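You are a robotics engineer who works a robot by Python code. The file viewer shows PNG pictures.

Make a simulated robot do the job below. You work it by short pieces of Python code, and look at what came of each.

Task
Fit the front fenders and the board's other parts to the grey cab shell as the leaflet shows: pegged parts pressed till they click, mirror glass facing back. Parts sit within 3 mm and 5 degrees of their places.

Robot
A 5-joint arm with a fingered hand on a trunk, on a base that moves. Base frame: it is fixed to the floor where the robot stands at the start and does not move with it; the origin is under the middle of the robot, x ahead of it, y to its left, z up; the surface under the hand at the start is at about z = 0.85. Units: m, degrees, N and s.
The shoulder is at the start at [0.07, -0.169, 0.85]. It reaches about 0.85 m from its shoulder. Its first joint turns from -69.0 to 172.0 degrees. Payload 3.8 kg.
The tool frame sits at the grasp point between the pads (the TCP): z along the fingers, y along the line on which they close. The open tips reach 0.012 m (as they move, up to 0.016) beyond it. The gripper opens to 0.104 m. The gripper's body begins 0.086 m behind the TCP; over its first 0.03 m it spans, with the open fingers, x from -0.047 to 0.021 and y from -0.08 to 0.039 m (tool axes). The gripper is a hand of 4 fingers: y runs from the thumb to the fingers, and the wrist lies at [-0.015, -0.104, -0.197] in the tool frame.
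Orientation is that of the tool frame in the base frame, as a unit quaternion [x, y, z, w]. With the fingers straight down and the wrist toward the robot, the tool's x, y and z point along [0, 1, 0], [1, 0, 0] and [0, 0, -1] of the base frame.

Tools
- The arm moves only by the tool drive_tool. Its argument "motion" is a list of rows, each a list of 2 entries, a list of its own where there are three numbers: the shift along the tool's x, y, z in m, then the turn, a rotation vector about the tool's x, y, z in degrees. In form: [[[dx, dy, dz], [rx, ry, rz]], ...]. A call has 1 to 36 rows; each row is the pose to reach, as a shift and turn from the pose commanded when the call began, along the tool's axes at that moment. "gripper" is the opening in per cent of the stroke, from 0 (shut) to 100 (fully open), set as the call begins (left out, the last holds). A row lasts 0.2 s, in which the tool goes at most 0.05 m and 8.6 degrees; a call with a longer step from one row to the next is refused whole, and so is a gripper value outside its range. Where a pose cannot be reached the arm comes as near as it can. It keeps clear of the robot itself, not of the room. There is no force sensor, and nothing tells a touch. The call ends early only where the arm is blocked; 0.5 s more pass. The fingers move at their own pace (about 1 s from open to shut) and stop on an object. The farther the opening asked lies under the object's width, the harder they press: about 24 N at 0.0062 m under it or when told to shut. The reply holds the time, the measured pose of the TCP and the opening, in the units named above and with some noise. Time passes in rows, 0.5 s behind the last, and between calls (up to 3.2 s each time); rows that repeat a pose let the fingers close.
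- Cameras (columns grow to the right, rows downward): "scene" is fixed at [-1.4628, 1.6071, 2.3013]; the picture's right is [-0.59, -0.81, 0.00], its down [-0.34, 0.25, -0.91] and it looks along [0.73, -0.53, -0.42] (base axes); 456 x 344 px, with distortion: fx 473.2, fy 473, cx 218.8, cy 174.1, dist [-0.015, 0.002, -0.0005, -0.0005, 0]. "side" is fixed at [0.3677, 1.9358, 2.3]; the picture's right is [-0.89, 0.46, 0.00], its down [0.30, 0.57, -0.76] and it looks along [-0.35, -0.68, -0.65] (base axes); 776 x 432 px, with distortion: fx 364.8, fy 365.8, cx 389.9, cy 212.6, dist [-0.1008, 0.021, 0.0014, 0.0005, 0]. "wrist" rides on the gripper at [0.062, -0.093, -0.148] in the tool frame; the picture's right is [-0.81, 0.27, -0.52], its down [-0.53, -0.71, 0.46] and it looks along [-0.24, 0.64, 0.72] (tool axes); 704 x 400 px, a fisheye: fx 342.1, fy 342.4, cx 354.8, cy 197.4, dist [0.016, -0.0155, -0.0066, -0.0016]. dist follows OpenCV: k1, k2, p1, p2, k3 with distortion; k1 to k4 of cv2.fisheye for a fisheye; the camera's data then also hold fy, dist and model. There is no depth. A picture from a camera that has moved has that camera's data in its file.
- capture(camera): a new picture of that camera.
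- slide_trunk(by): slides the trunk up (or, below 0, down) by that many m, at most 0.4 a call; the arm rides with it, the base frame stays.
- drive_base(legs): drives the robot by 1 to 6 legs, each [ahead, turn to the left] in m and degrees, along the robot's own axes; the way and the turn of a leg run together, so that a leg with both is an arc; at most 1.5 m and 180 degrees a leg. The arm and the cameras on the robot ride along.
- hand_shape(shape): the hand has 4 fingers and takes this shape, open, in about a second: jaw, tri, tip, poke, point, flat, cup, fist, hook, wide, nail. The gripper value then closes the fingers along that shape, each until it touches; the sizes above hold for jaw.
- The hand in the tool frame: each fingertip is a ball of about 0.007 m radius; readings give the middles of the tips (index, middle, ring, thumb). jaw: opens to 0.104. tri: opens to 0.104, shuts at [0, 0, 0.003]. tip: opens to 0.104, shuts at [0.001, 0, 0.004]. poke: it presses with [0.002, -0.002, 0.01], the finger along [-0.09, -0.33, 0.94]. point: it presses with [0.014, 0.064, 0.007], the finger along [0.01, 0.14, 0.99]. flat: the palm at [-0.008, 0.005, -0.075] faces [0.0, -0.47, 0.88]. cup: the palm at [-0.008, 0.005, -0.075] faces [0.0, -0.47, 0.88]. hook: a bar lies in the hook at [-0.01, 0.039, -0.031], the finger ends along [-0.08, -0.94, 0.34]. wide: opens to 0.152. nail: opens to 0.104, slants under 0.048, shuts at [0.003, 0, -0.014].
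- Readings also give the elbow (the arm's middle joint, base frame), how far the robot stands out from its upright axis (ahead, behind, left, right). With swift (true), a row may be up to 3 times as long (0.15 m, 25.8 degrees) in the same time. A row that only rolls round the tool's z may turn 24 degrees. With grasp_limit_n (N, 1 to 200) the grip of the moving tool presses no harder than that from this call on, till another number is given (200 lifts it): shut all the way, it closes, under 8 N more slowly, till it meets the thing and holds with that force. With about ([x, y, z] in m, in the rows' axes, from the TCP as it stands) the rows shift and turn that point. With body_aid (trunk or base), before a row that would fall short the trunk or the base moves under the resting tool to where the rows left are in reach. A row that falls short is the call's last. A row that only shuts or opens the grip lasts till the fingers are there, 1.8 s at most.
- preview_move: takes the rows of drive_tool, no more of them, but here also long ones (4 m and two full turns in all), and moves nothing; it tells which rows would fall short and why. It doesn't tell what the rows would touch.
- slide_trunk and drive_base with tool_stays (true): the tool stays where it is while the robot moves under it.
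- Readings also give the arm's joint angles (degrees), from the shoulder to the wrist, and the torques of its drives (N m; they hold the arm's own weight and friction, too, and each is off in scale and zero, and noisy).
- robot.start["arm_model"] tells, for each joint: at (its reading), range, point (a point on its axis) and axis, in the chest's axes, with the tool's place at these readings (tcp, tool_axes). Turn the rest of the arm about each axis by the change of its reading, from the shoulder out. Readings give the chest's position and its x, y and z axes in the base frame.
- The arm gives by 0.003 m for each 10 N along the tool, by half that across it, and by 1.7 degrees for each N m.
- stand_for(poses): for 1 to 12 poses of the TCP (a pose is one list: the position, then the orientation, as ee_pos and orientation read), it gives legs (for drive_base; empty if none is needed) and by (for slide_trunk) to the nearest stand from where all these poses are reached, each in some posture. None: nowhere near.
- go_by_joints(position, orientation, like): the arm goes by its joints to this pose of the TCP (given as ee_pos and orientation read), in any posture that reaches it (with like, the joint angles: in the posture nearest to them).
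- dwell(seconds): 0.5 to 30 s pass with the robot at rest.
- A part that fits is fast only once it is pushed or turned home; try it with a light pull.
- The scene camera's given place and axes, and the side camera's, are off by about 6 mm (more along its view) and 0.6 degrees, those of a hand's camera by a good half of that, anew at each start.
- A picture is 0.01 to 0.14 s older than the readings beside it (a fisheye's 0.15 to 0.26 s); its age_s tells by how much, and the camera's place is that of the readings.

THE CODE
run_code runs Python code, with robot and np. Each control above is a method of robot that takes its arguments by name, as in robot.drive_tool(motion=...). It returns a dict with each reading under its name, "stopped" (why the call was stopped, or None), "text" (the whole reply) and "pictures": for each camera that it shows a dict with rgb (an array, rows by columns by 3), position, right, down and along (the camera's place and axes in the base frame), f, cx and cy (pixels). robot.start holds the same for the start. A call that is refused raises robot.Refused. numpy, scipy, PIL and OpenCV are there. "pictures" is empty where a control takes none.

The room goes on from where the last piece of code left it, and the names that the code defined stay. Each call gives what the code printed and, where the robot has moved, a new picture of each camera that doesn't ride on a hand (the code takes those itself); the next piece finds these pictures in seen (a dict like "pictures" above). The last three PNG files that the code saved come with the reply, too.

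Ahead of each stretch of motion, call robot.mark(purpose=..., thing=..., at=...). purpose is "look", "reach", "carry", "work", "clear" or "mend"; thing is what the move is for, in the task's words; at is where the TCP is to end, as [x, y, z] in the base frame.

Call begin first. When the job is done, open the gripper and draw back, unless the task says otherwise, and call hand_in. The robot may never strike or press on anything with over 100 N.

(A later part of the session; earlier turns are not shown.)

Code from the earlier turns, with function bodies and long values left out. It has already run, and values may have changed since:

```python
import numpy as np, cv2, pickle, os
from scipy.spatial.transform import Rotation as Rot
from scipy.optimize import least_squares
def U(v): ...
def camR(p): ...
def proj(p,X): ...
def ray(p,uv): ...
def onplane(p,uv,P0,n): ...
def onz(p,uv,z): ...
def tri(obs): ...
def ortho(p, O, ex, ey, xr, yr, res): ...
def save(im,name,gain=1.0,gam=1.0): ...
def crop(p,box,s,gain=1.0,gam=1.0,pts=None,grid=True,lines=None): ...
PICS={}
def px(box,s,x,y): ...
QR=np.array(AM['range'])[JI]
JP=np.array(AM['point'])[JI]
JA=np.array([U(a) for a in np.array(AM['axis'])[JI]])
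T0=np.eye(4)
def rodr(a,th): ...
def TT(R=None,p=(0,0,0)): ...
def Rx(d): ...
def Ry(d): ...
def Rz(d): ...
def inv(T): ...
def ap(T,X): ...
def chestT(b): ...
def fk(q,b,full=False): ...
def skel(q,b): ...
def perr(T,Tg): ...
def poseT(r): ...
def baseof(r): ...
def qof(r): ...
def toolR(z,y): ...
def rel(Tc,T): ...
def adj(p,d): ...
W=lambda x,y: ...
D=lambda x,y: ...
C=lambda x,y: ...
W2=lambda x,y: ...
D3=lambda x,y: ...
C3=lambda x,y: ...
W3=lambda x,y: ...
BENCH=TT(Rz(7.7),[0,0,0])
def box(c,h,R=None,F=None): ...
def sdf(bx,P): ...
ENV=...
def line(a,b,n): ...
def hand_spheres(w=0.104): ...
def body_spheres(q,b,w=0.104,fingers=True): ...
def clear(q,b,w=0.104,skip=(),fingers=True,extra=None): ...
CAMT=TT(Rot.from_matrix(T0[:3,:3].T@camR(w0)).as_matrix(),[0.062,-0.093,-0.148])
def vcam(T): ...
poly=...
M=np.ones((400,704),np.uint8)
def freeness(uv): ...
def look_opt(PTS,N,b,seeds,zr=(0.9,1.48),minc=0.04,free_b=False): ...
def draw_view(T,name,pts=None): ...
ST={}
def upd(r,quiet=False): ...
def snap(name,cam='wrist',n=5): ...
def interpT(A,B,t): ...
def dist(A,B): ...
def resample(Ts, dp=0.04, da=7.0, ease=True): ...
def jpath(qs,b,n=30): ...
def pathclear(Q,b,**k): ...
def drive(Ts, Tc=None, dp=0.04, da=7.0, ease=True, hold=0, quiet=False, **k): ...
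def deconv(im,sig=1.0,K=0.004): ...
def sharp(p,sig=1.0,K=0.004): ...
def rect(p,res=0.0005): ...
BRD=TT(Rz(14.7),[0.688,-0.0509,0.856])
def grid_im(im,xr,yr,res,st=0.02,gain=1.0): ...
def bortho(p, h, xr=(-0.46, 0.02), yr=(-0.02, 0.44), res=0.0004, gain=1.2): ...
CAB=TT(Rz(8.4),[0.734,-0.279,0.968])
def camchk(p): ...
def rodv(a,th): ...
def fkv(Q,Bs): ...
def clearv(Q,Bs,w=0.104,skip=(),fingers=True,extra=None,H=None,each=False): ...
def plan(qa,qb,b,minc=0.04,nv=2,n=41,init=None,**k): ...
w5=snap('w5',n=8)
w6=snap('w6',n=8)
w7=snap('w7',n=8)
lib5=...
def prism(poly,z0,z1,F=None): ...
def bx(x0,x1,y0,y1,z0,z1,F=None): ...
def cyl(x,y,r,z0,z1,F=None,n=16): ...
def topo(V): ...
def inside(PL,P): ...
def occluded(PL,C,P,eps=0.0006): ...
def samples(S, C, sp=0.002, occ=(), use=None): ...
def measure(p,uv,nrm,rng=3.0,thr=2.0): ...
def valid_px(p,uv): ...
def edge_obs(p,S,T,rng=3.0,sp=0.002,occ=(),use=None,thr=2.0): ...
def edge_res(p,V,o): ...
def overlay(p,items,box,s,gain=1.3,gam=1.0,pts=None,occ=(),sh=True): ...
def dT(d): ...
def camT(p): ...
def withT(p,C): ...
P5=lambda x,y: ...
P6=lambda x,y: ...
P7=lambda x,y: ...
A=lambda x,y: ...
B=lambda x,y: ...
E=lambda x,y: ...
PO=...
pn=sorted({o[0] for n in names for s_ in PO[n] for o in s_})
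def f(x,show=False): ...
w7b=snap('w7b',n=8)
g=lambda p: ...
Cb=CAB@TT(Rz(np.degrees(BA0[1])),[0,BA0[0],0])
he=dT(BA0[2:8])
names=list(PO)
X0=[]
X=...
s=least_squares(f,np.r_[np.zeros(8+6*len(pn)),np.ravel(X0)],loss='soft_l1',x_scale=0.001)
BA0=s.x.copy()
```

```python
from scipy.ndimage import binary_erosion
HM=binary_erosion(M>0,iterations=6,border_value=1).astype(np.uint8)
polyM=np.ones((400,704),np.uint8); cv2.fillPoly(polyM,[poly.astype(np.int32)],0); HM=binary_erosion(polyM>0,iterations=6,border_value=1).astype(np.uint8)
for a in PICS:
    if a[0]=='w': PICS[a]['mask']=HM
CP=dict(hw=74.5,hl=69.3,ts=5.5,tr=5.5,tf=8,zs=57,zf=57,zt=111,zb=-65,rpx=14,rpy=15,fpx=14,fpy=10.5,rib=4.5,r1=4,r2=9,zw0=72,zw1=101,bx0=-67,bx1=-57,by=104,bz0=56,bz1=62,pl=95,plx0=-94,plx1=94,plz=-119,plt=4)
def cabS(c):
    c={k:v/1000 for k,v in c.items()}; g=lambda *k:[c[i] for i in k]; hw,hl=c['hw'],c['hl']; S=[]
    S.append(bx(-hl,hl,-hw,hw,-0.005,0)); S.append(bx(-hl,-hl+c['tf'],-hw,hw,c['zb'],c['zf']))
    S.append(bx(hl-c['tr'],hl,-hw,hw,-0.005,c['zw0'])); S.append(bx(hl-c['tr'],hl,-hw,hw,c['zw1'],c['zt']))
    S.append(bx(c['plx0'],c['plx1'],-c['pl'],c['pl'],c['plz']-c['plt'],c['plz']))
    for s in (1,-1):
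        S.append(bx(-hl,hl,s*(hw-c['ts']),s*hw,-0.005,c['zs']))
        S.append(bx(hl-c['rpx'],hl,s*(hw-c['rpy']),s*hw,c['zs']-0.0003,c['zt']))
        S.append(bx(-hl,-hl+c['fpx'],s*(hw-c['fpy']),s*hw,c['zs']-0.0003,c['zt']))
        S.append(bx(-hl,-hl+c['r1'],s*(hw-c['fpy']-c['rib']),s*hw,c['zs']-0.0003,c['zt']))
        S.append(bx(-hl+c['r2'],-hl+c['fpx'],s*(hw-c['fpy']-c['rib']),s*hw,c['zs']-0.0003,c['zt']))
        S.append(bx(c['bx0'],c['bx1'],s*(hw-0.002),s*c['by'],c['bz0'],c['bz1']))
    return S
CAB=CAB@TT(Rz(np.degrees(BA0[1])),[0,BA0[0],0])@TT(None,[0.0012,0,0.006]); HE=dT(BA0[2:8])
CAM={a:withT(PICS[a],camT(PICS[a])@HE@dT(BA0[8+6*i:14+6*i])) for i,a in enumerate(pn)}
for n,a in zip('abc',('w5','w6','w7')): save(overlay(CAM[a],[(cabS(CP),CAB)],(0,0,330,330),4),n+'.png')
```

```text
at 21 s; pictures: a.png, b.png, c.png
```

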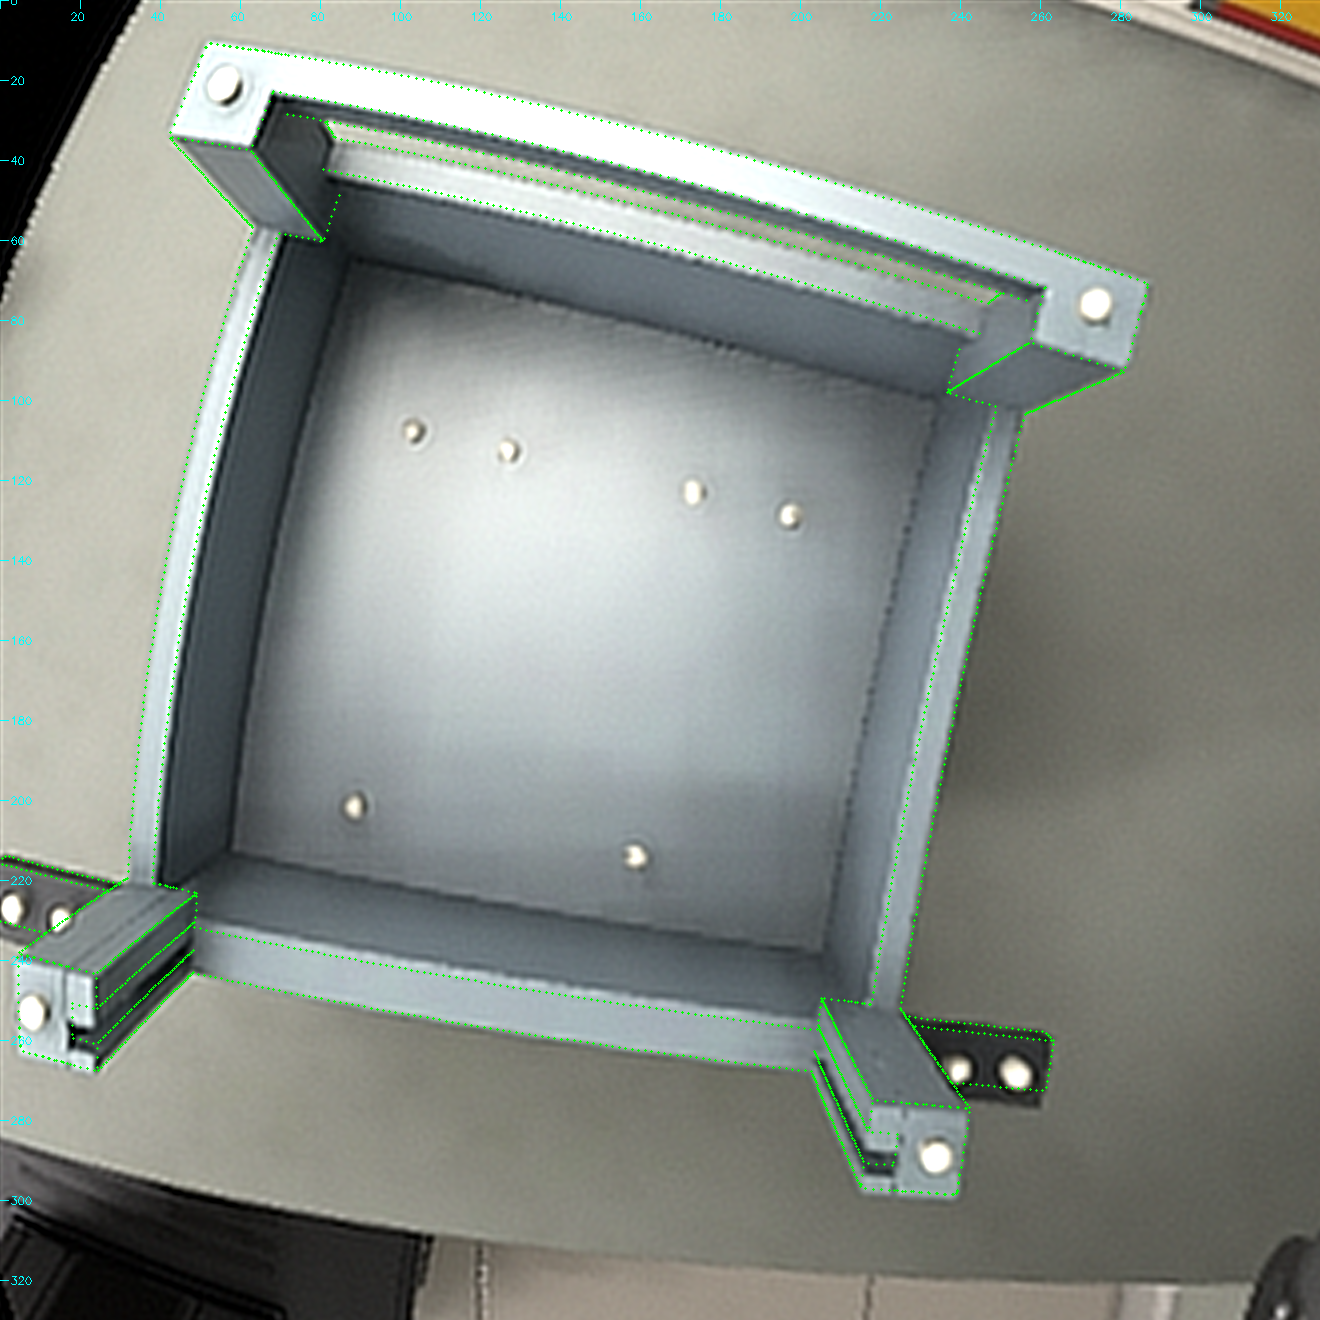

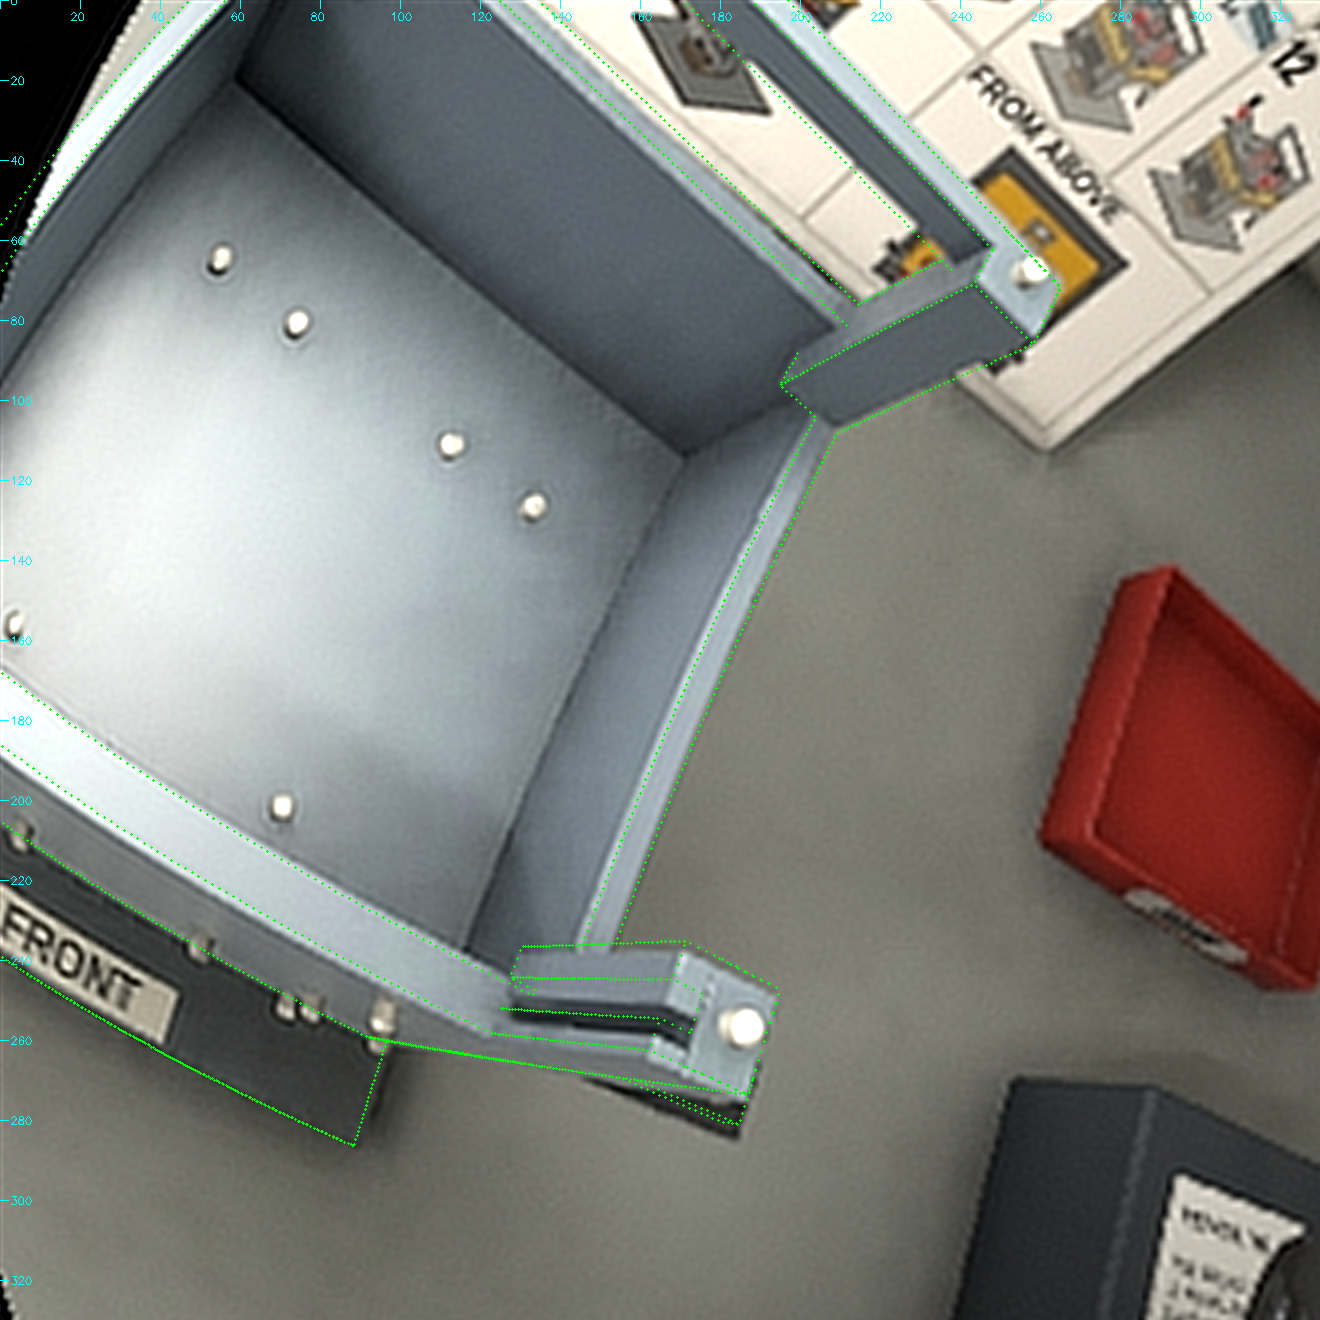

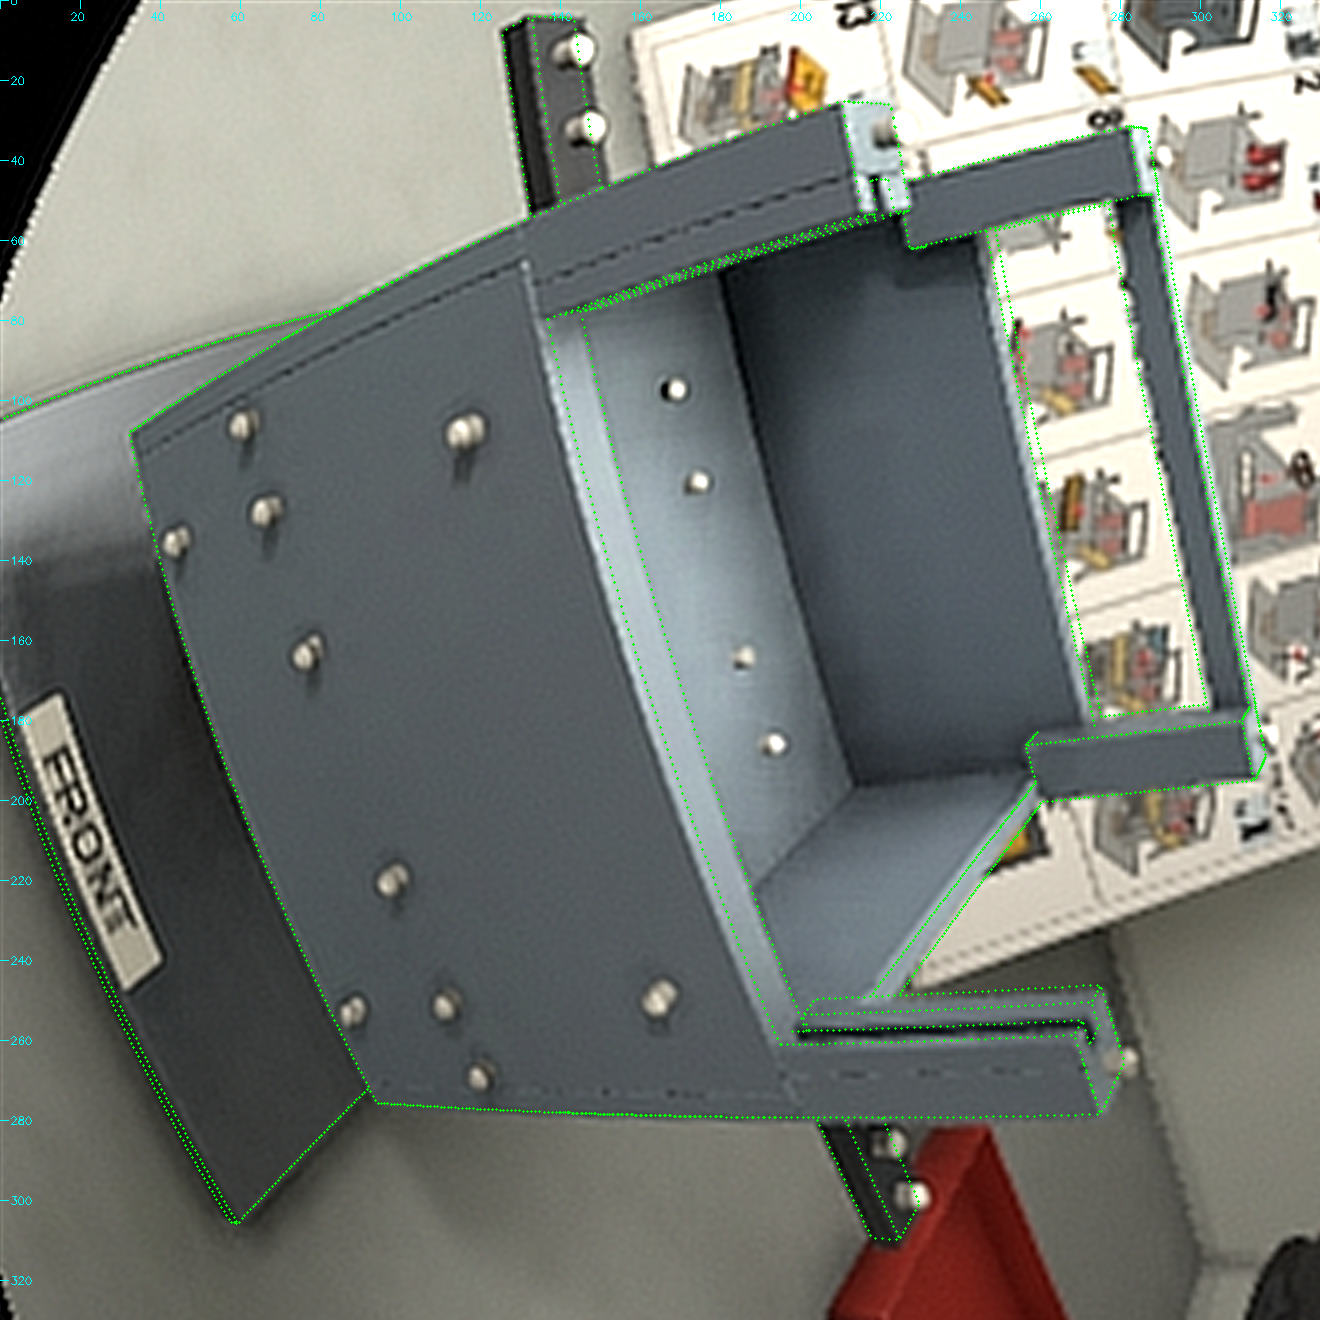

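```python
def cabS(c):
    c={k:v/1000 for k,v in c.items()}; hw,hl=c['hw'],c['hl']; S=[]
    S.append(bx(-hl+c['tf'],hl-c['tr'],-hw+c['ts'],hw-c['ts'],-0.005,0)); S.append(bx(-hl,-hl+c['tf'],-hw,hw,c['zb'],c['zs']))
    S.append(bx(hl-c['tr'],hl,-hw,hw,-0.005,c['zw0'])); S.append(bx(hl-c['tr'],hl,-hw,hw,c['zw1'],c['zt']))
    S.append(bx(c['plx0'],c['plx1'],-c['pl'],c['pl'],c['plz']-c['plt'],c['plz']))
    for s in (1,-1):
        S.append(bx(-hl+c['tf'],hl-c['tr'],s*(hw-c['ts']),s*hw,-0.005,c['zs']))
        S.append(bx(hl-c['rpx'],hl,s*(hw-c['rpy']),s*hw,c['zs'],c['zt']))
        S.append(bx(-hl,-hl+c['fpx'],s*(hw-c['fpy']),s*hw,c['zs'],c['zt']))
        S.append(bx(-hl,-hl+c['r1'],s*(hw-c['fpy']-c['rib']),s*hw,c['zs'],c['zt']))
        S.append(bx(-hl+c['r2'],-hl+c['fpx'],s*(hw-c['fpy']-c['rib']),s*hw,c['zs'],c['zt']))
        S.append(bx(c['bx0'],c['bx1'],s*(hw-0.002),s*c['by'],c['bz0'],c['bz1']))
    return S
CP.pop('zf',None); CP.update(r1=2.5,r2=6.5,bx0=-69,bx1=-56,tf=9,zw0=68)
PEGO={k:v for k,v in PO.items() if not k.startswith('c_')}
PEG={n:(BA0[8+6*len(pn):].reshape(-1,3)[names.index(n)]-[0.0012,0,0.006]) for n in PEGO}
DL={a:BA0[8+6*i:14+6*i].copy() for i,a in enumerate(pn)}; hev=BA0[2:8].copy()
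LOOSE={'w5','w6','w7','w2','w3','w4'}
def camof(a,hev_=None,d=None): return withT(PICS[a],camT(PICS[a])@dT(hev if hev_ is None else hev_)@dT(DL.get(a,np.zeros(6)) if d is None else d))
from scipy.sparse import lil_matrix
def cabfit(pics,its=(3,2,1.5),OCC=None):
    global CAB,hev
    keys=list(CP); pk=list(PEG)
    for rng in its:
        ob={a:edge_obs(camof(a),cabS(CP),CAB,rng,0.003,occ=[ap(inv(CAB),o) for o in (OCC or {}).get(a,[])]) for a in pics}; n=len(pics)
        def unpack(x):
            Cb=CAB@TT(Rz(np.degrees(x[3])),x[:3]); c=dict(zip(keys,x[10+6*n:10+6*n+len(keys)]*1000)); return Cb,c,x[10+6*n+len(keys):].reshape(-1,3)
        def f(x):
            Cb,c,X=unpack(x); V=ap(Cb,np.concatenate(cabS(c))); r=[x[4:10]/([.003]*3+[.006]*3),(np.array(list(c.values()))-list(CP.values()))/3.]; cs={}
            for i,a in enumerate(pics):
                d=x[10+6*i:16+6*i]; cs[a]=camof(a,x[4:10],d); r.append(d/(([.003]*3+[.01]*3) if a in LOOSE else ([.0005]*3+[.0012]*3))); r.append(edge_res(cs[a],V,ob[a])/0.6)
            for nm,P in zip(pk,X):
                r.append((P-PEG[nm])/0.005)
                for sg,o in zip((1,-1),PEGO[nm]):
                    for a,uv in o:
                        if a in cs: r.append((proj(cs[a],ap(Cb,P*[1,sg,1]))[0]-uv)/0.7)
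            return np.concatenate(r)
        x0=np.r_[np.zeros(4),hev,np.concatenate([DL.get(a,np.zeros(6)) for a in pics]),np.array(list(CP.values()))/1000,np.ravel([PEG[k] for k in pk])]
        s=least_squares(f,x0,loss='soft_l1',f_scale=0.7,x_scale=0.001,max_nfev=12); x=s.x
        Cb,c,X=unpack(x); CAB=Cb; CP.update(c); hev=x[4:10].copy()
        for i,a in enumerate(pics): DL[a]=x[10+6*i:16+6*i].copy()
        for k,P in zip(pk,X): PEG[k]=P
        V=ap(CAB,np.concatenate(cabS(CP)))
        print(rng,{a:(len(ob[a]['t']),round(float(np.median(np.abs(edge_res(camof(a),V,ob[a])))),2)) for a in pics})
    print({k:round(float(v),1) for k,v in CP.items()}); print('CAB',CAB[:3,3],np.degrees(np.arctan2(CAB[1,0],CAB[0,0])),'he',hev*1000)
    for a in pics: print(a,(DL[a]*1000).round(1))
    print({k:(v*1000).round(1).tolist() for k,v in PEG.items()})
import time; t=time.time(); cabfit(['w0','w1','w2','w5','w6','w7']); print(time.time()-t)
for n,a in zip('abc',('w5','w6','w7')): save(overlay(camof(a),[(cabS(CP),CAB)],(0,0,330,330),4),n+'.png')
```

```text
3 {'w0': (331, 0.22), 'w1': (471, 0.26), 'w2': (655, 0.26), 'w5': (1074, 0.18), 'w6': (732, 0.2), 'w7': (1149, 0.28)}
2 {'w0': (340, 0.13), 'w1': (466, 0.27), 'w2': (583, 0.26), 'w5': (1058, 0.17), 'w6': (686, 0.19), 'w7': (1159, 0.25)}
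1.5 {'w0': (340, 0.12), 'w1': (465, 0.27), 'w2': (585, 0.24), 'w5': (1059, 0.18), 'w6': (679, 0.2), 'w7': (1136, 0.25)}
{'hw': 74.6, 'hl': 69.7, 'ts': 5.9, 'tr': 5.8, 'tf': 10.0, 'zs': 56.1, 'zt': 111.9, 'zb': -63.1, 'rpx': 13.7, 'rpy': 14.6, 'fpx': 13.9, 'fpy': 9.7, 'rib': 5.1, 'r1': 3.1, 'r2': 6.9, 'zw0': 69.8, 'zw1': 102.5, 'bx0': -69.7, 'bx1': -55.4, 'by': 103.5, 'bz0': 59.0, 'bz1': 63.8, 'pl': 94.2, 'plx0': -93.6, 'plx1': 94.8, 'plz': -113.4, 'plt': 11.1}
CAB [ 0.7384 -0.2759  0.975 ] 7.951055014962093 he [ 1.6357  1.2496 -2.4606  3.9832 -2.5491  4.5338]
w0 [-0.2  0.1 -0.1 -0.7 -0.4  0.3]
w1 [ 0.4  0.1  0.2  1.6  0.2 -0.1]
w2 [-1.1 -1.6 -2.3  0.   0.7 -3. ]
w5 [-3.5 -1.1 -5.3  4.8  7.8 -7.5]
w6 [ -0.3  -7.2  -0.1 -25.  -12.4   4.2]
w7 [ 0.1 -4.6  0.9 -7.5  9.1 -5.9]
{'topR': [62.6, 66.6, 115.4], 'topF': [-61.9, 69.9, 114.5], 'seatO': [32.1, 42.6, 3.6], 'seatI': [32.1, 20.9, 3.3], 'mirO': [-62.9, 96.7, 66.7], 'mirI': [-62.7, 85.0, 66.8], 'panel': [-72.7, 48.0, 39.1], 'grille': [-72.4, 21.7, -17.0], 'hlI': [-71.9, 48.1, -17.5], 'hlO': [-73.1, 63.5, -16.4], 'bump': [-71.8, 49.8, -51.7], 'dashL': [-44.6, 40.0, 2.6], 'dashR': [-44.5, 23.9, 2.6]}
29.906275749206543
at 21 s; pictures: a.png, b.png, c.png
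```

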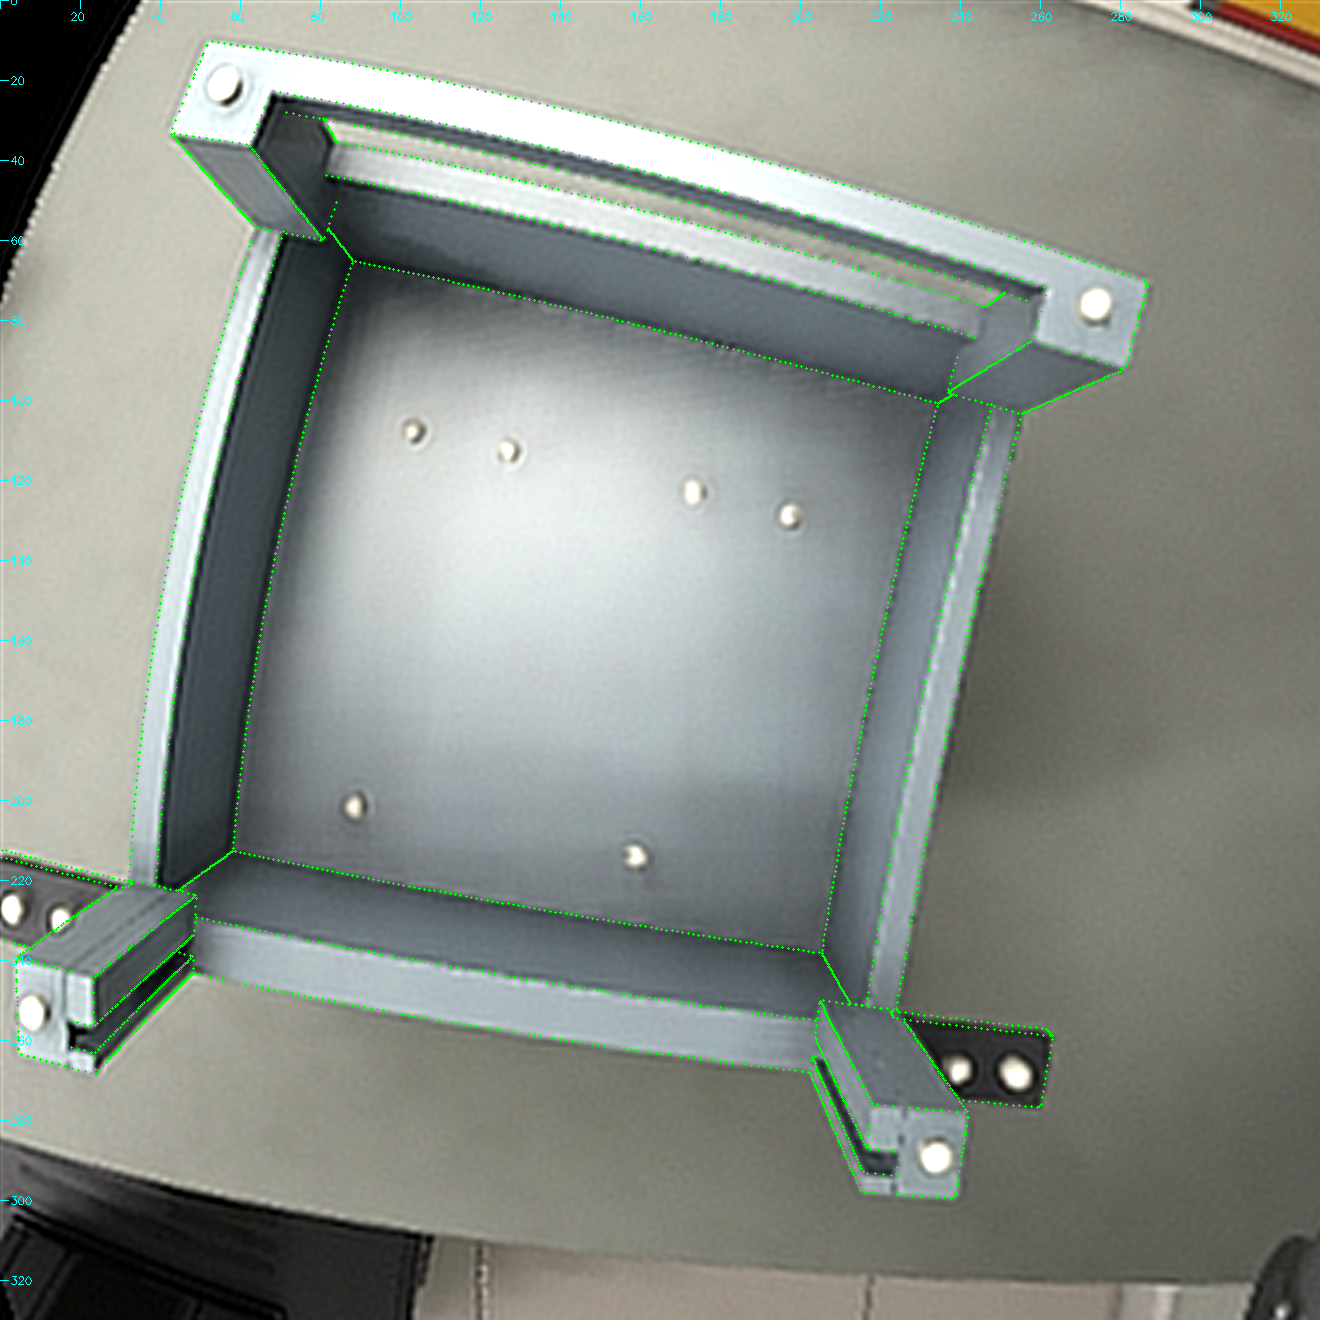

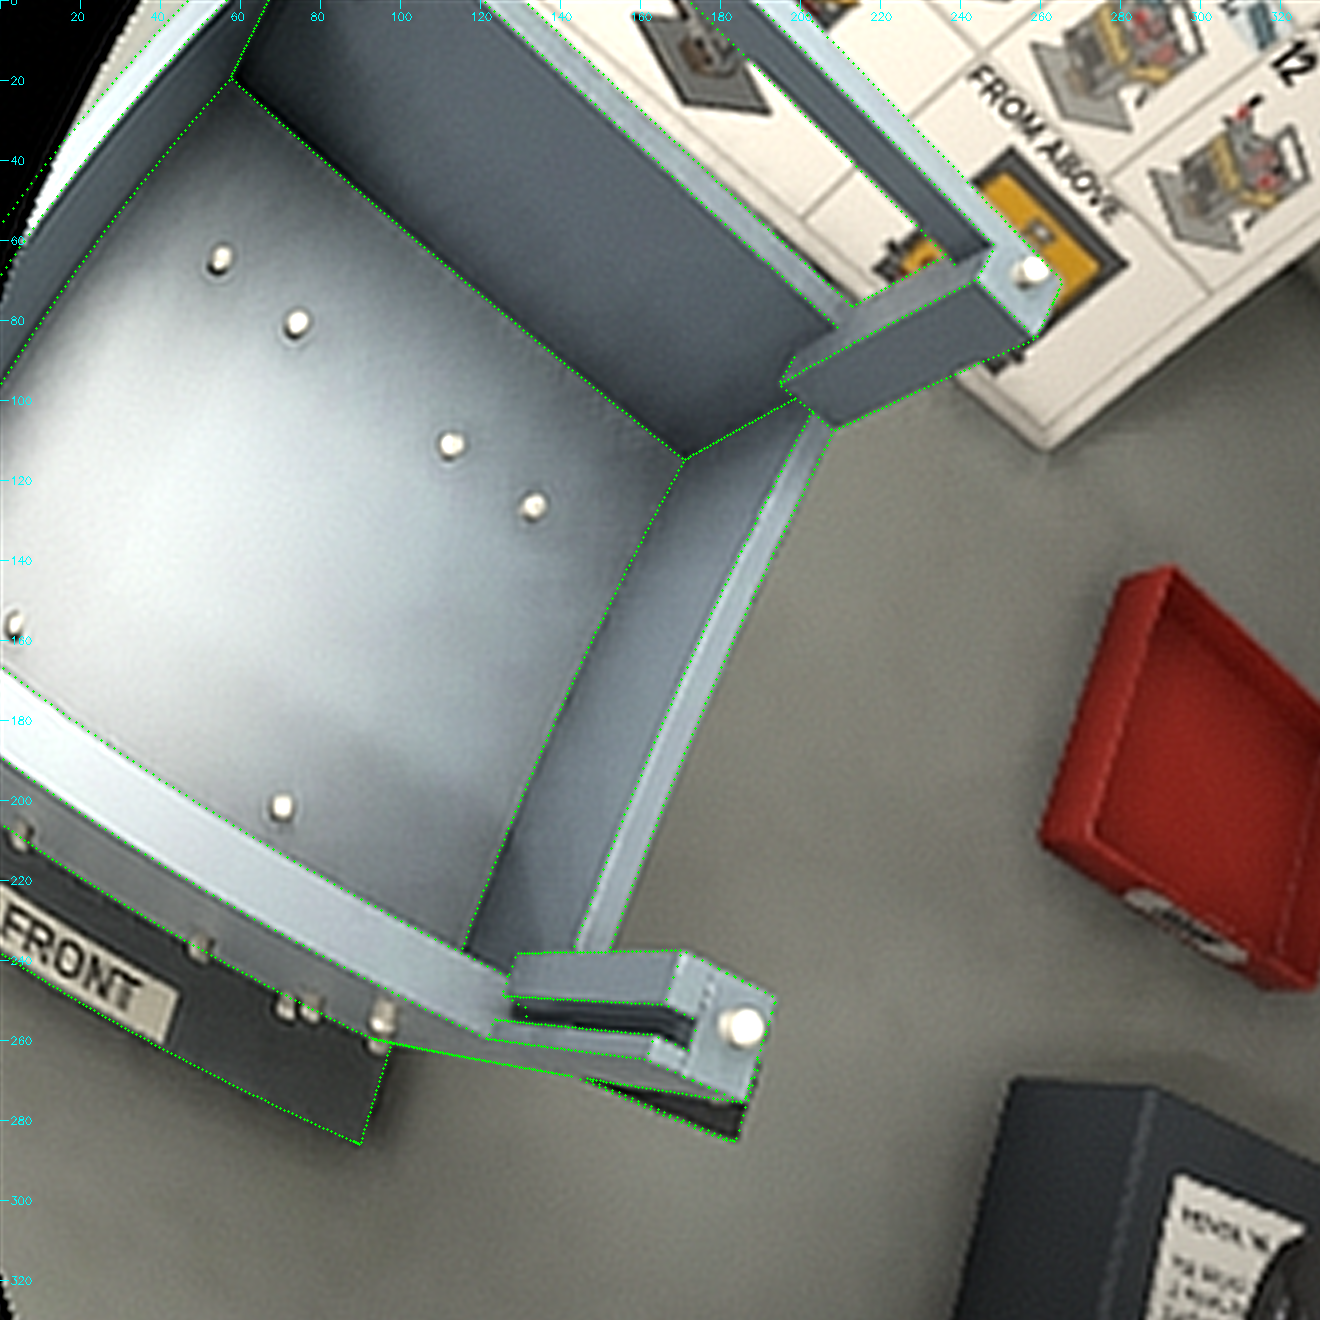

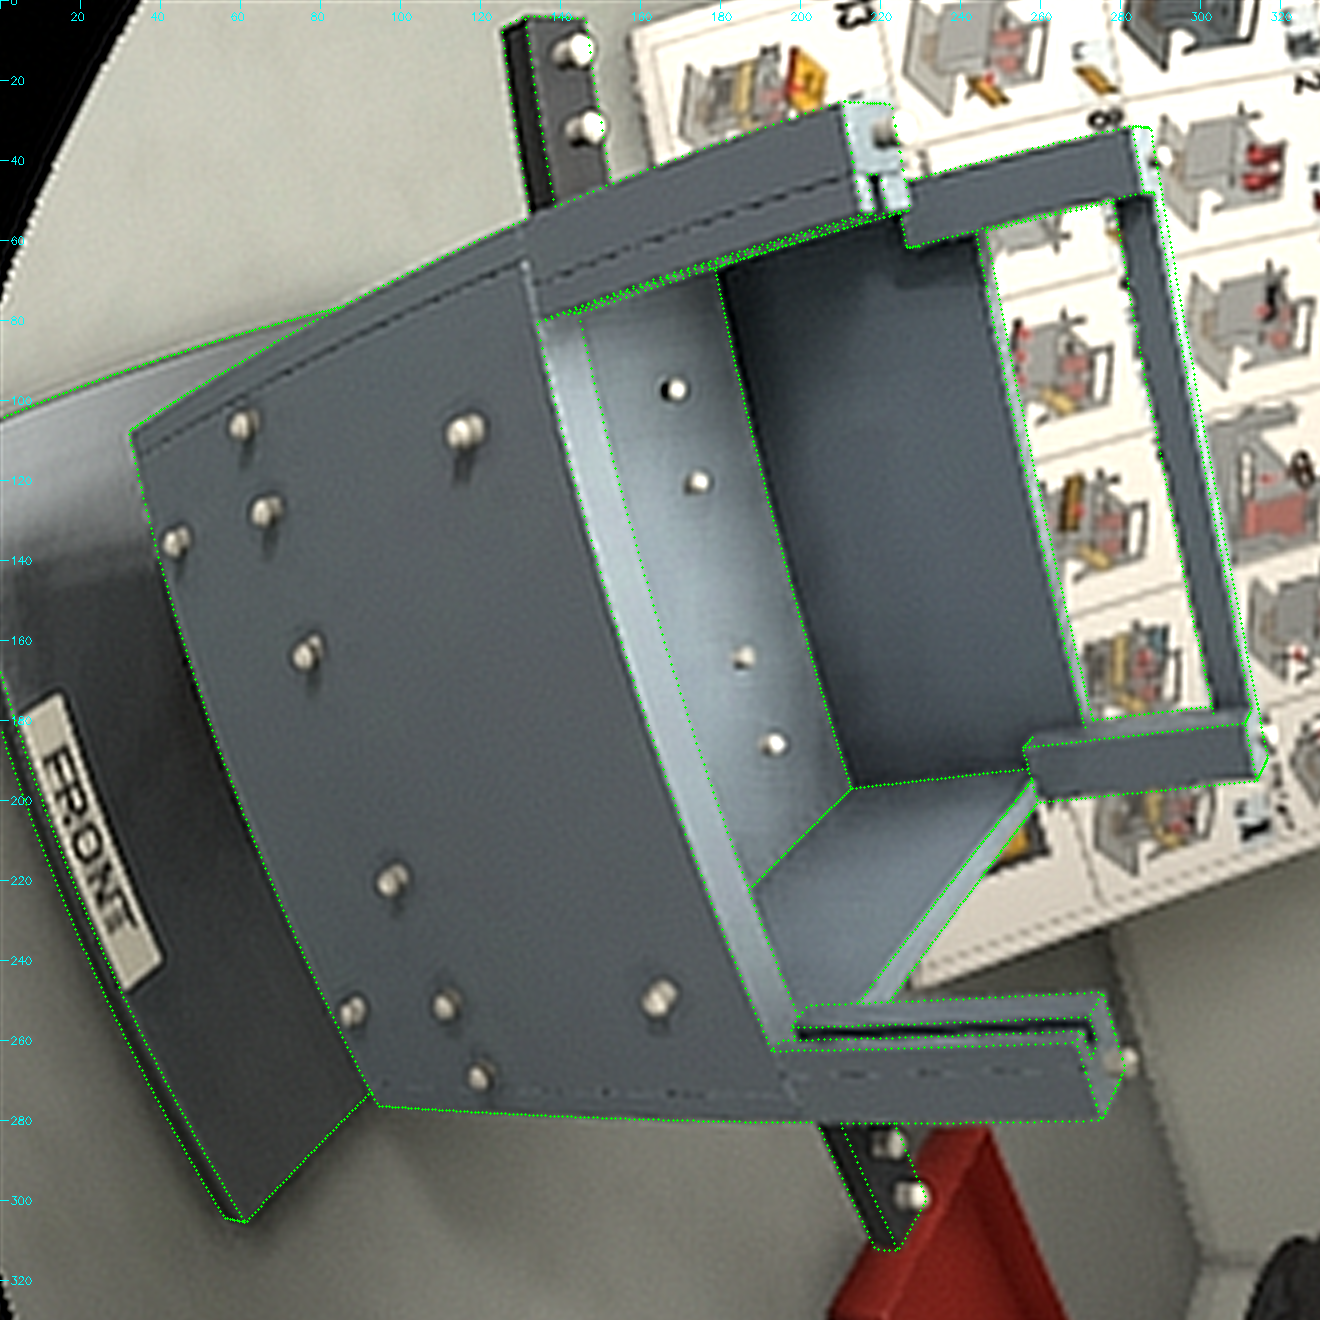

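```python
lib6=r'''
_s0=skel([0,0,0,0,0],[0,0,0,0]); _T00=fk([0,0,0,0,0],[0,0,0,0]); SH=_s0[0].copy()
L1=np.linalg.norm(_s0[1]-_s0[0]); L2=np.linalg.norm(_s0[2]-_s0[1])
WR=ap(inv(T0),JP[3]); RA=T0[:3,:3].T@JA[4]
_pa=lambda v: np.degrees(np.arctan2(v[0],-v[2]))
A_U=_pa(_s0[1]-_s0[0]); A_F=_pa(_s0[2]-_s0[1]); A_H=_pa(_T00[:3,:3]@RA); N_T=_T00[:3,:3].T@np.array([0,-1.,0])
def _rot(v,n,a): return v*np.cos(a)[:,None]+np.cross(n,v)*np.sin(a)[:,None]
def _ang(a,c,n): return np.degrees(np.arctan2((np.cross(a,c)*n).sum(1),(a*c).sum(1)))
def wrap(a): return (np.array(a)+180)%360-180
def ik_S(T,S):
    # S (n,3) shoulder places; returns list of (q, base) for all branches
    R=T[:3,:3]; W=T[:3,3]+R@WR; a=R@RA; d=W-S; L=np.linalg.norm(d,axis=1); ok=(L<L1+L2-1e-4)&(L>0.15); S=S[ok]; d=d[ok]/L[ok,None]; L=L[ok]
    Qs=[];Bs=[]
    for sg in (1,-1):
        n=np.cross(d,a); n=sg*n/(np.linalg.norm(n,axis=1)[:,None]+1e-12)
        al=np.arccos((L1**2+L**2-L2**2)/(2*L1*L)); u=_rot(d,n,-al); f=(d*L[:,None]-L1*u)/L2; v=_rot(u,n,np.full(len(L),-np.radians(A_U))); j=-np.cross(n,v)
        q3=_ang(u,f,n)-(A_F-A_U); A=np.broadcast_to(a,f.shape); q5=wrap(_ang(f,A,n)-(A_H-A_F)); q6=_ang(n,np.broadcast_to(R@N_T,f.shape),A)
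        for off in (0,np.pi):
            th=np.arctan2(j[:,1],j[:,0])+off; c,s=np.cos(th),np.sin(th); lx=lambda w:c*w[:,0]+s*w[:,1]; ly=lambda w:-s*w[:,0]+c*w[:,1]
            q0=np.arctan2(-j[:,2],-lx(j)); q1=np.arctan2(-ly(v),lx(v)*np.sin(q0)-v[:,2]*np.cos(q0))
            Q=np.c_[np.degrees(q0),np.degrees(q1),q3,q5,q6]
            B=np.c_[S[:,0]-(c*SH[0]-s*SH[1]),S[:,1]-(s*SH[0]+c*SH[1]),wrap(np.degrees(th)),S[:,2]-SH[2]]
            Qs.append(Q);Bs.append(B)
    return np.concatenate(Qs),np.concatenate(Bs)
def margin(Q):
    Q=np.atleast_2d(Q); lo=QR[:,0].copy(); lo[2]=12; return np.minimum(Q-lo,QR[:,1]-Q).min(1)
BODY=box([0.85,-0.28,0],[0.315,0.71,5],F=BENCH)
def base_clear(B):
    B=np.atleast_2d(B); th=np.radians(B[:,2]); c,s=np.cos(th),np.sin(th)
    ang=np.radians(22.5+45*np.arange(8)); pts=np.r_[np.c_[0.29*np.cos(ang),0.29*np.sin(ang)],[[0.08,0.31],[-0.08,0.31],[0.08,-0.31],[-0.08,-0.31],[0.272,0],[-0.272,0]]]
    P=np.stack([B[:,:1]+c[:,None]*pts[:,0]-s[:,None]*pts[:,1],B[:,1:2]+s[:,None]*pts[:,0]+c[:,None]*pts[:,1],np.full((len(B),len(pts)),0.3)],-1)
    d=np.minimum(np.minimum(sdf(BODY,P),sdf(ENV['wall'],P)-0.03),sdf(ENV['rwall'],P)-0.02).min(1)
    return np.minimum(d,sdf(BODY,np.c_[B[:,:2],B[:,0]*0])-0.28)
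def self_clear(Q):
    # elbow/forearm/hand against chest and column (chest frame)
    R,p,s=fkv(Q,[0,0,0,0]); t=np.linspace(0,1,5)[None,:,None]
    P=np.concatenate([s[:,:1]*(1-(0.5+t/2))+s[:,1:2]*(0.5+t/2),s[:,1:2]*(1-t)+s[:,2:3]*t,s[:,2:3]*(1-t)+p[:,None]*t],1)
    return np.minimum(sdf(box([0.06,0,0],[0.1,0.1,0.13]),P),sdf(box([-0.13,0,-0.4],[0.08,0.12,0.75]),P)).min(1)-0.05
def stands(T,step=0.02,mm=6,zr=(0.93,1.475),bc=0.025,xr=(-0.25,0.95),yr=(-0.95,0.9)):
    W=ap(T,WR); g=[np.arange(max(W[0]-0.63,xr[0]),min(W[0]+0.63,xr[1]),step),np.arange(max(W[1]-0.63,yr[0]),min(W[1]+0.63,yr[1]),step),np.arange(zr[1],zr[0],-step)]
    S=np.stack(np.meshgrid(*g,indexing='ij'),-1).reshape(-1,3); S=S[sdf(BODY,S)>0.1]
    Q,B=ik_S(T,S); k=margin(Q)>mm; Q,B=Q[k],B[k]
    if len(Q)==0: return Q,B
    k=base_clear(B)>bc; Q,B=Q[k],B[k]
    if len(Q)==0: return Q,B
    k=self_clear(Q)>0.01; Q,B=Q[k],B[k]
    if len(Q)==0: return Q,B
    k=np.concatenate([clearv(Q[i:i+4000],B[i:i+4000],H=np.array([[*WR,0.04]])) for i in range(0,len(Q),4000)])>0.02
    return Q[k],B[k]
def drivecost(b0,B,legs=False):
    B=np.atleast_2d(B); d=B[:,:2]-b0[:2]; L=np.linalg.norm(d,axis=1); a=np.degrees(np.arctan2(d[:,1],d[:,0])); best=None
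    cs=[]
    for sg in (1,-1):
        h=a if sg>0 else a+180; t1=wrap(h-b0[2]); t2=wrap(B[:,2]-h); cs.append((np.abs(t1)+np.abs(t2))/45+L/0.25+1)
    c=np.minimum(*cs); c=np.where(L<0.012,np.abs(wrap(B[:,2]-b0[2]))/45,c)
    return c+np.abs(B[:,3]-b0[3])/0.15
def ik(T,b,q0,free=(),wo=0.1,reg=0.0,zr=(0.6,1.483)):
    # numeric; free subset of base indices
    b=np.array(b,float); free=list(free); sc=np.array([100,100,1,100.])[free]
    def f(x):
        bb=b.copy(); bb[free]=x[5:]/sc; e=perr(fk(x[:5],bb),T); return np.r_[e[:3],e[3:]*wo,(x[5:]-b[free]*sc)*reg]*1000
    lo=np.r_[QR[:,0],(np.array([-9,-9,-400,zr[0]])[free])*sc]; hi=np.r_[QR[:,1],(np.array([9,9,400,zr[1]])[free])*sc]
    s=least_squares(f,np.clip(np.r_[q0,b[free]*sc],lo+1e-3,hi-1e-3),bounds=(lo,hi),max_nfev=60); bb=b.copy(); bb[free]=s.x[5:]/sc
    d,a=dist(fk(s.x[:5],bb),T); return s.x[:5],bb,d*1000,a
'''
open('lib6.py','w').write(lib6); exec(lib6)
qq=np.array([40,30,60,-70,50.]); bb=np.array([0.1,0.2,20,1.2]); T=fk(qq,bb); print(*ik_S(T,skel(qq,bb)[:1]),sep='\n')
ENV['cab']=box([0,0,-0.005],[0.072,0.078,0.122],F=CAB); ENV['brk']=box([-0.063,0,0.065],[0.008,0.106,0.007],F=CAB)
def summ(T,name,b0=None,n=2):
    Q,B=stands(T,0.025); 
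    if len(Q)==0: print(name,'none'); return
    b0=ST['b'] if b0 is None else b0; c=drivecost(b0,B); o=np.argsort(c)[:n]; fr=ap(inv(BENCH),np.c_[B[:,:2],B[:,3]])[:,0]<0.26
    print(name,len(Q),'front',fr.sum(),*['| c%.1f q%s b%s'%(c[i],Q[i].round(0),B[i].round(2)) for i in o])
seatA=BRD@TT(Rz(180-25),[0.385,0.105,0]); seatB=BRD@TT(Rz(4),[0.295,0.40,0])
for s_ in (1,-1):
  for phi in (0,15,30):
    G=TT(toolR([np.sin(np.radians(phi)),0,-np.cos(np.radians(phi))],[0,s_,0]),[0.016,0,0.062])
    for nm,Fp in (('A',seatA),('B',seatB),('L',CAB@TT(None,[0.032,0.032,0])),('R',CAB@TT(None,[0.032,-0.032,0]))): summ(Fp@G,'%d %d %s'%(s_,phi,nm),n=1)
```

```text
[[-113.9824   70.443    59.991     4.3813 -130.0025]
 [ -66.0176 -109.557    59.991     4.3813 -130.0025]
 [ 139.9922 -149.9975   59.991   -69.9977   49.9975]
 [  40.0078   30.0025   59.991   -69.9977   49.9975]]
[[   0.0903   -0.0612  110.8862    1.2   ]
 [   0.3572    0.1905  -69.1138    1.2   ]
 [   0.3475   -0.0707 -159.9946    1.2   ]
 [   0.1       0.2      20.0054    1.2   ]]
1 0 A 203 front 0 | c7.9 q[ 33.  43.  24. -53.  72.] b[ 0.66  0.88 -4.65  1.42]
1 0 B 225 front 193 | c5.0 q[-53.  98.  29.  69.  87.] b[ 0.19  0.03 94.87  1.17]
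1 0 L 3059 front 3059 | c1.5 q[-52. 122.  67.  65.  61.] b[ 0.17 -0.   24.66  1.3 ]
1 0 R 2773 front 2773 | c1.5 q[-56. 118.  55.  75.  56.] b[ 0.18 -0.   24.96  1.3 ]
1 15 A none
1 15 B 1336 front 881 | c3.4 q[-51. 101.  51.  39.  77.] b[ 0.19  0.   90.39  1.22]
1 15 L 4193 front 4193 | c0.8 q[-55. 101.  75.  44.  38.] b[ 0.18  0.01 31.41  1.42]
1 15 R 3824 front 3824 | c0.8 q[-57.  96.  63.  55.  35.] b[ 0.19  0.   32.91  1.42]
1 30 A none
1 30 B 3211 front 2107 | c2.9 q[-42.  75.  48.  22.  50.] b[  0.18   0.01 102.02   1.35]
1 30 L 5497 front 5497 | c0.8 q[-49.  89.  81.  32.  21.] b[ 0.18  0.01 31.05  1.45]
1 30 R 5024 front 5024 | c0.8 q[-47.  96.  75.  42.  25.] b[ 0.18 -0.   26.06  1.4 ]
-1 0 A none
-1 0 B 2481 front 709 | c4.8 q[ 47.  56.  20. -97. 110.] b[ 0.17  0.11 91.53  1.27]
-1 0 L 913 front 913 | c2.0 q[  20.   39.   77. -107.   97.] b[ 0.12 -0.01 32.51  1.45]
-1 0 R 909 front 909 | c0.6 q[  16.   39.   83. -106.   93.] b[ 0.17 -0.   24.73  1.45]
-1 15 A none
-1 15 B 3558 front 1476 | c4.0 q[ 36.  49.  20. -81. 130.] b[ 0.17  0.09 91.52  1.37]
-1 15 L 1836 front 1836 | c0.7 q[   5.   40.  105. -108.  111.] b[ 0.18 -0.   26.85  1.42]
-1 15 R 1816 front 1816 | c0.6 q[  10.   39.   97. -101.  103.] b[ 0.18 -0.   21.05  1.42]
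-1 30 A none
-1 30 B 4101 front 2209 | c2.8 q[ 26.  52.  30. -83. 147.] b[  0.19  -0.   100.79   1.35]
-1 30 L 3026 front 3026 | c0.8 q[-12.  48. 108. -92. 135.] b[ 0.18  0.01 30.57  1.45]
-1 30 R 2930 front 2930 | c0.6 q[ -6.  46. 101. -84. 125.] b[ 0.18  0.01 22.9   1.45]
at 21 s; pictures: none, as the robot has not moved
```

```python
lib7=r'''
def legpath(b,legs,n=16):
    out=[np.array(b,float)]
    for d,t in legs:
        b0=out[-1]
        for s in np.linspace(0,1,n)[1:]:
            th0=np.radians(b0[2]); dt=np.radians(t)*s; ch=d*s*np.sinc(dt/2/np.pi)
            out.append(np.array([b0[0]+ch*np.cos(th0+dt/2),b0[1]+ch*np.sin(th0+dt/2),b0[2]+t*s,b0[3]]))
    return np.array(out)
def legcheck(q,b,legs,**k):
    B=legpath(b,legs); return clearv(np.tile(q,(len(B),1)),B,each=True,**k),round(float(base_clear(B).min()),3),B[-1]
'''
open('lib7.py','w').write(lib7); exec(lib7)
ENV['parts']=box([0.21,0.215,0.01],[0.21,0.215,0.012],F=BRD)
ENV['dashb']=box([0.195,0.385,0.03],[0.06,0.025,0.035],F=BRD); ENV['seatB']=box([0,0,0.04],[0.025,0.022,0.043],F=seatB); ENV['seatA']=box([0,0,0.04],[0.025,0.022,0.043],F=seatA)
ENV['wind']=box([0.397,0.22,0.03],[0.008,0.066,0.03],F=BRD); ENV['mir']=box([0.14,0.018,0.025],[0.11,0.008,0.025],F=BRD)
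print(legcheck(ST['q'],ST['b'],[[0,60]]))
def wire(p,keys):
    L=[]
    for k in keys:
        Ti,h=ENV[k]; c=np.array([[-1,-1],[1,-1],[1,1],[-1,1],[-1,-1]])*h[:2]
        for s in (-1,1): L.append(ap(inv(Ti),np.c_[c,[s*h[2]]*5]))
    return L
def draw_view(T,name='',pts=None,keys=None):
    p=vcam(T); p['rgb']=np.dstack([M*120+60]*3).astype(np.uint8)
    return crop(p,(0,0,704,400),1,lines=wire(p,keys or [k for k in ENV if k not in ('bench','wall','rwall','shelf','parts','dbox','leaf')]),pts=pts,grid=False)
ims=[];VV=[]
b=ST['b']
for hd,q in ((60,[-35,72,95,-20,10]),(60,[-40,80,70,10,20]),(101,[-42,85,62,22,40]),(101,[-42,80,52,22,50])):
    bb=np.r_[b[:2],hd,b[3]]; T=fk(q,bb); print(T[:3,3],ap(inv(BRD),vcam(T)['position']),clearv([q],bb,each=True)); ims.append(draw_view(T))
save(np.vstack([np.hstack(ims[:2]),np.hstack(ims[2:])]),'a.png')
```

```text
({'cab': 0.0214}, 0.064, array([ 0.1783,  0.0002, 60.0917,  1.4379]))
[0.8794 0.0658 1.0145] [0.0479 0.0155 0.2232] {}
[ 0.9613 -0.0178  1.0276] [ 0.1131 -0.0948  0.2464] {'leaf': 0.0408, 'cab': 0.0566}
[0.7974 0.5027 1.0544] [0.1648 0.3666 0.287 ] {}
[0.869  0.4449 1.0358] [0.1872 0.3212 0.2737] {}
at 21 s; pictures: a.png
```

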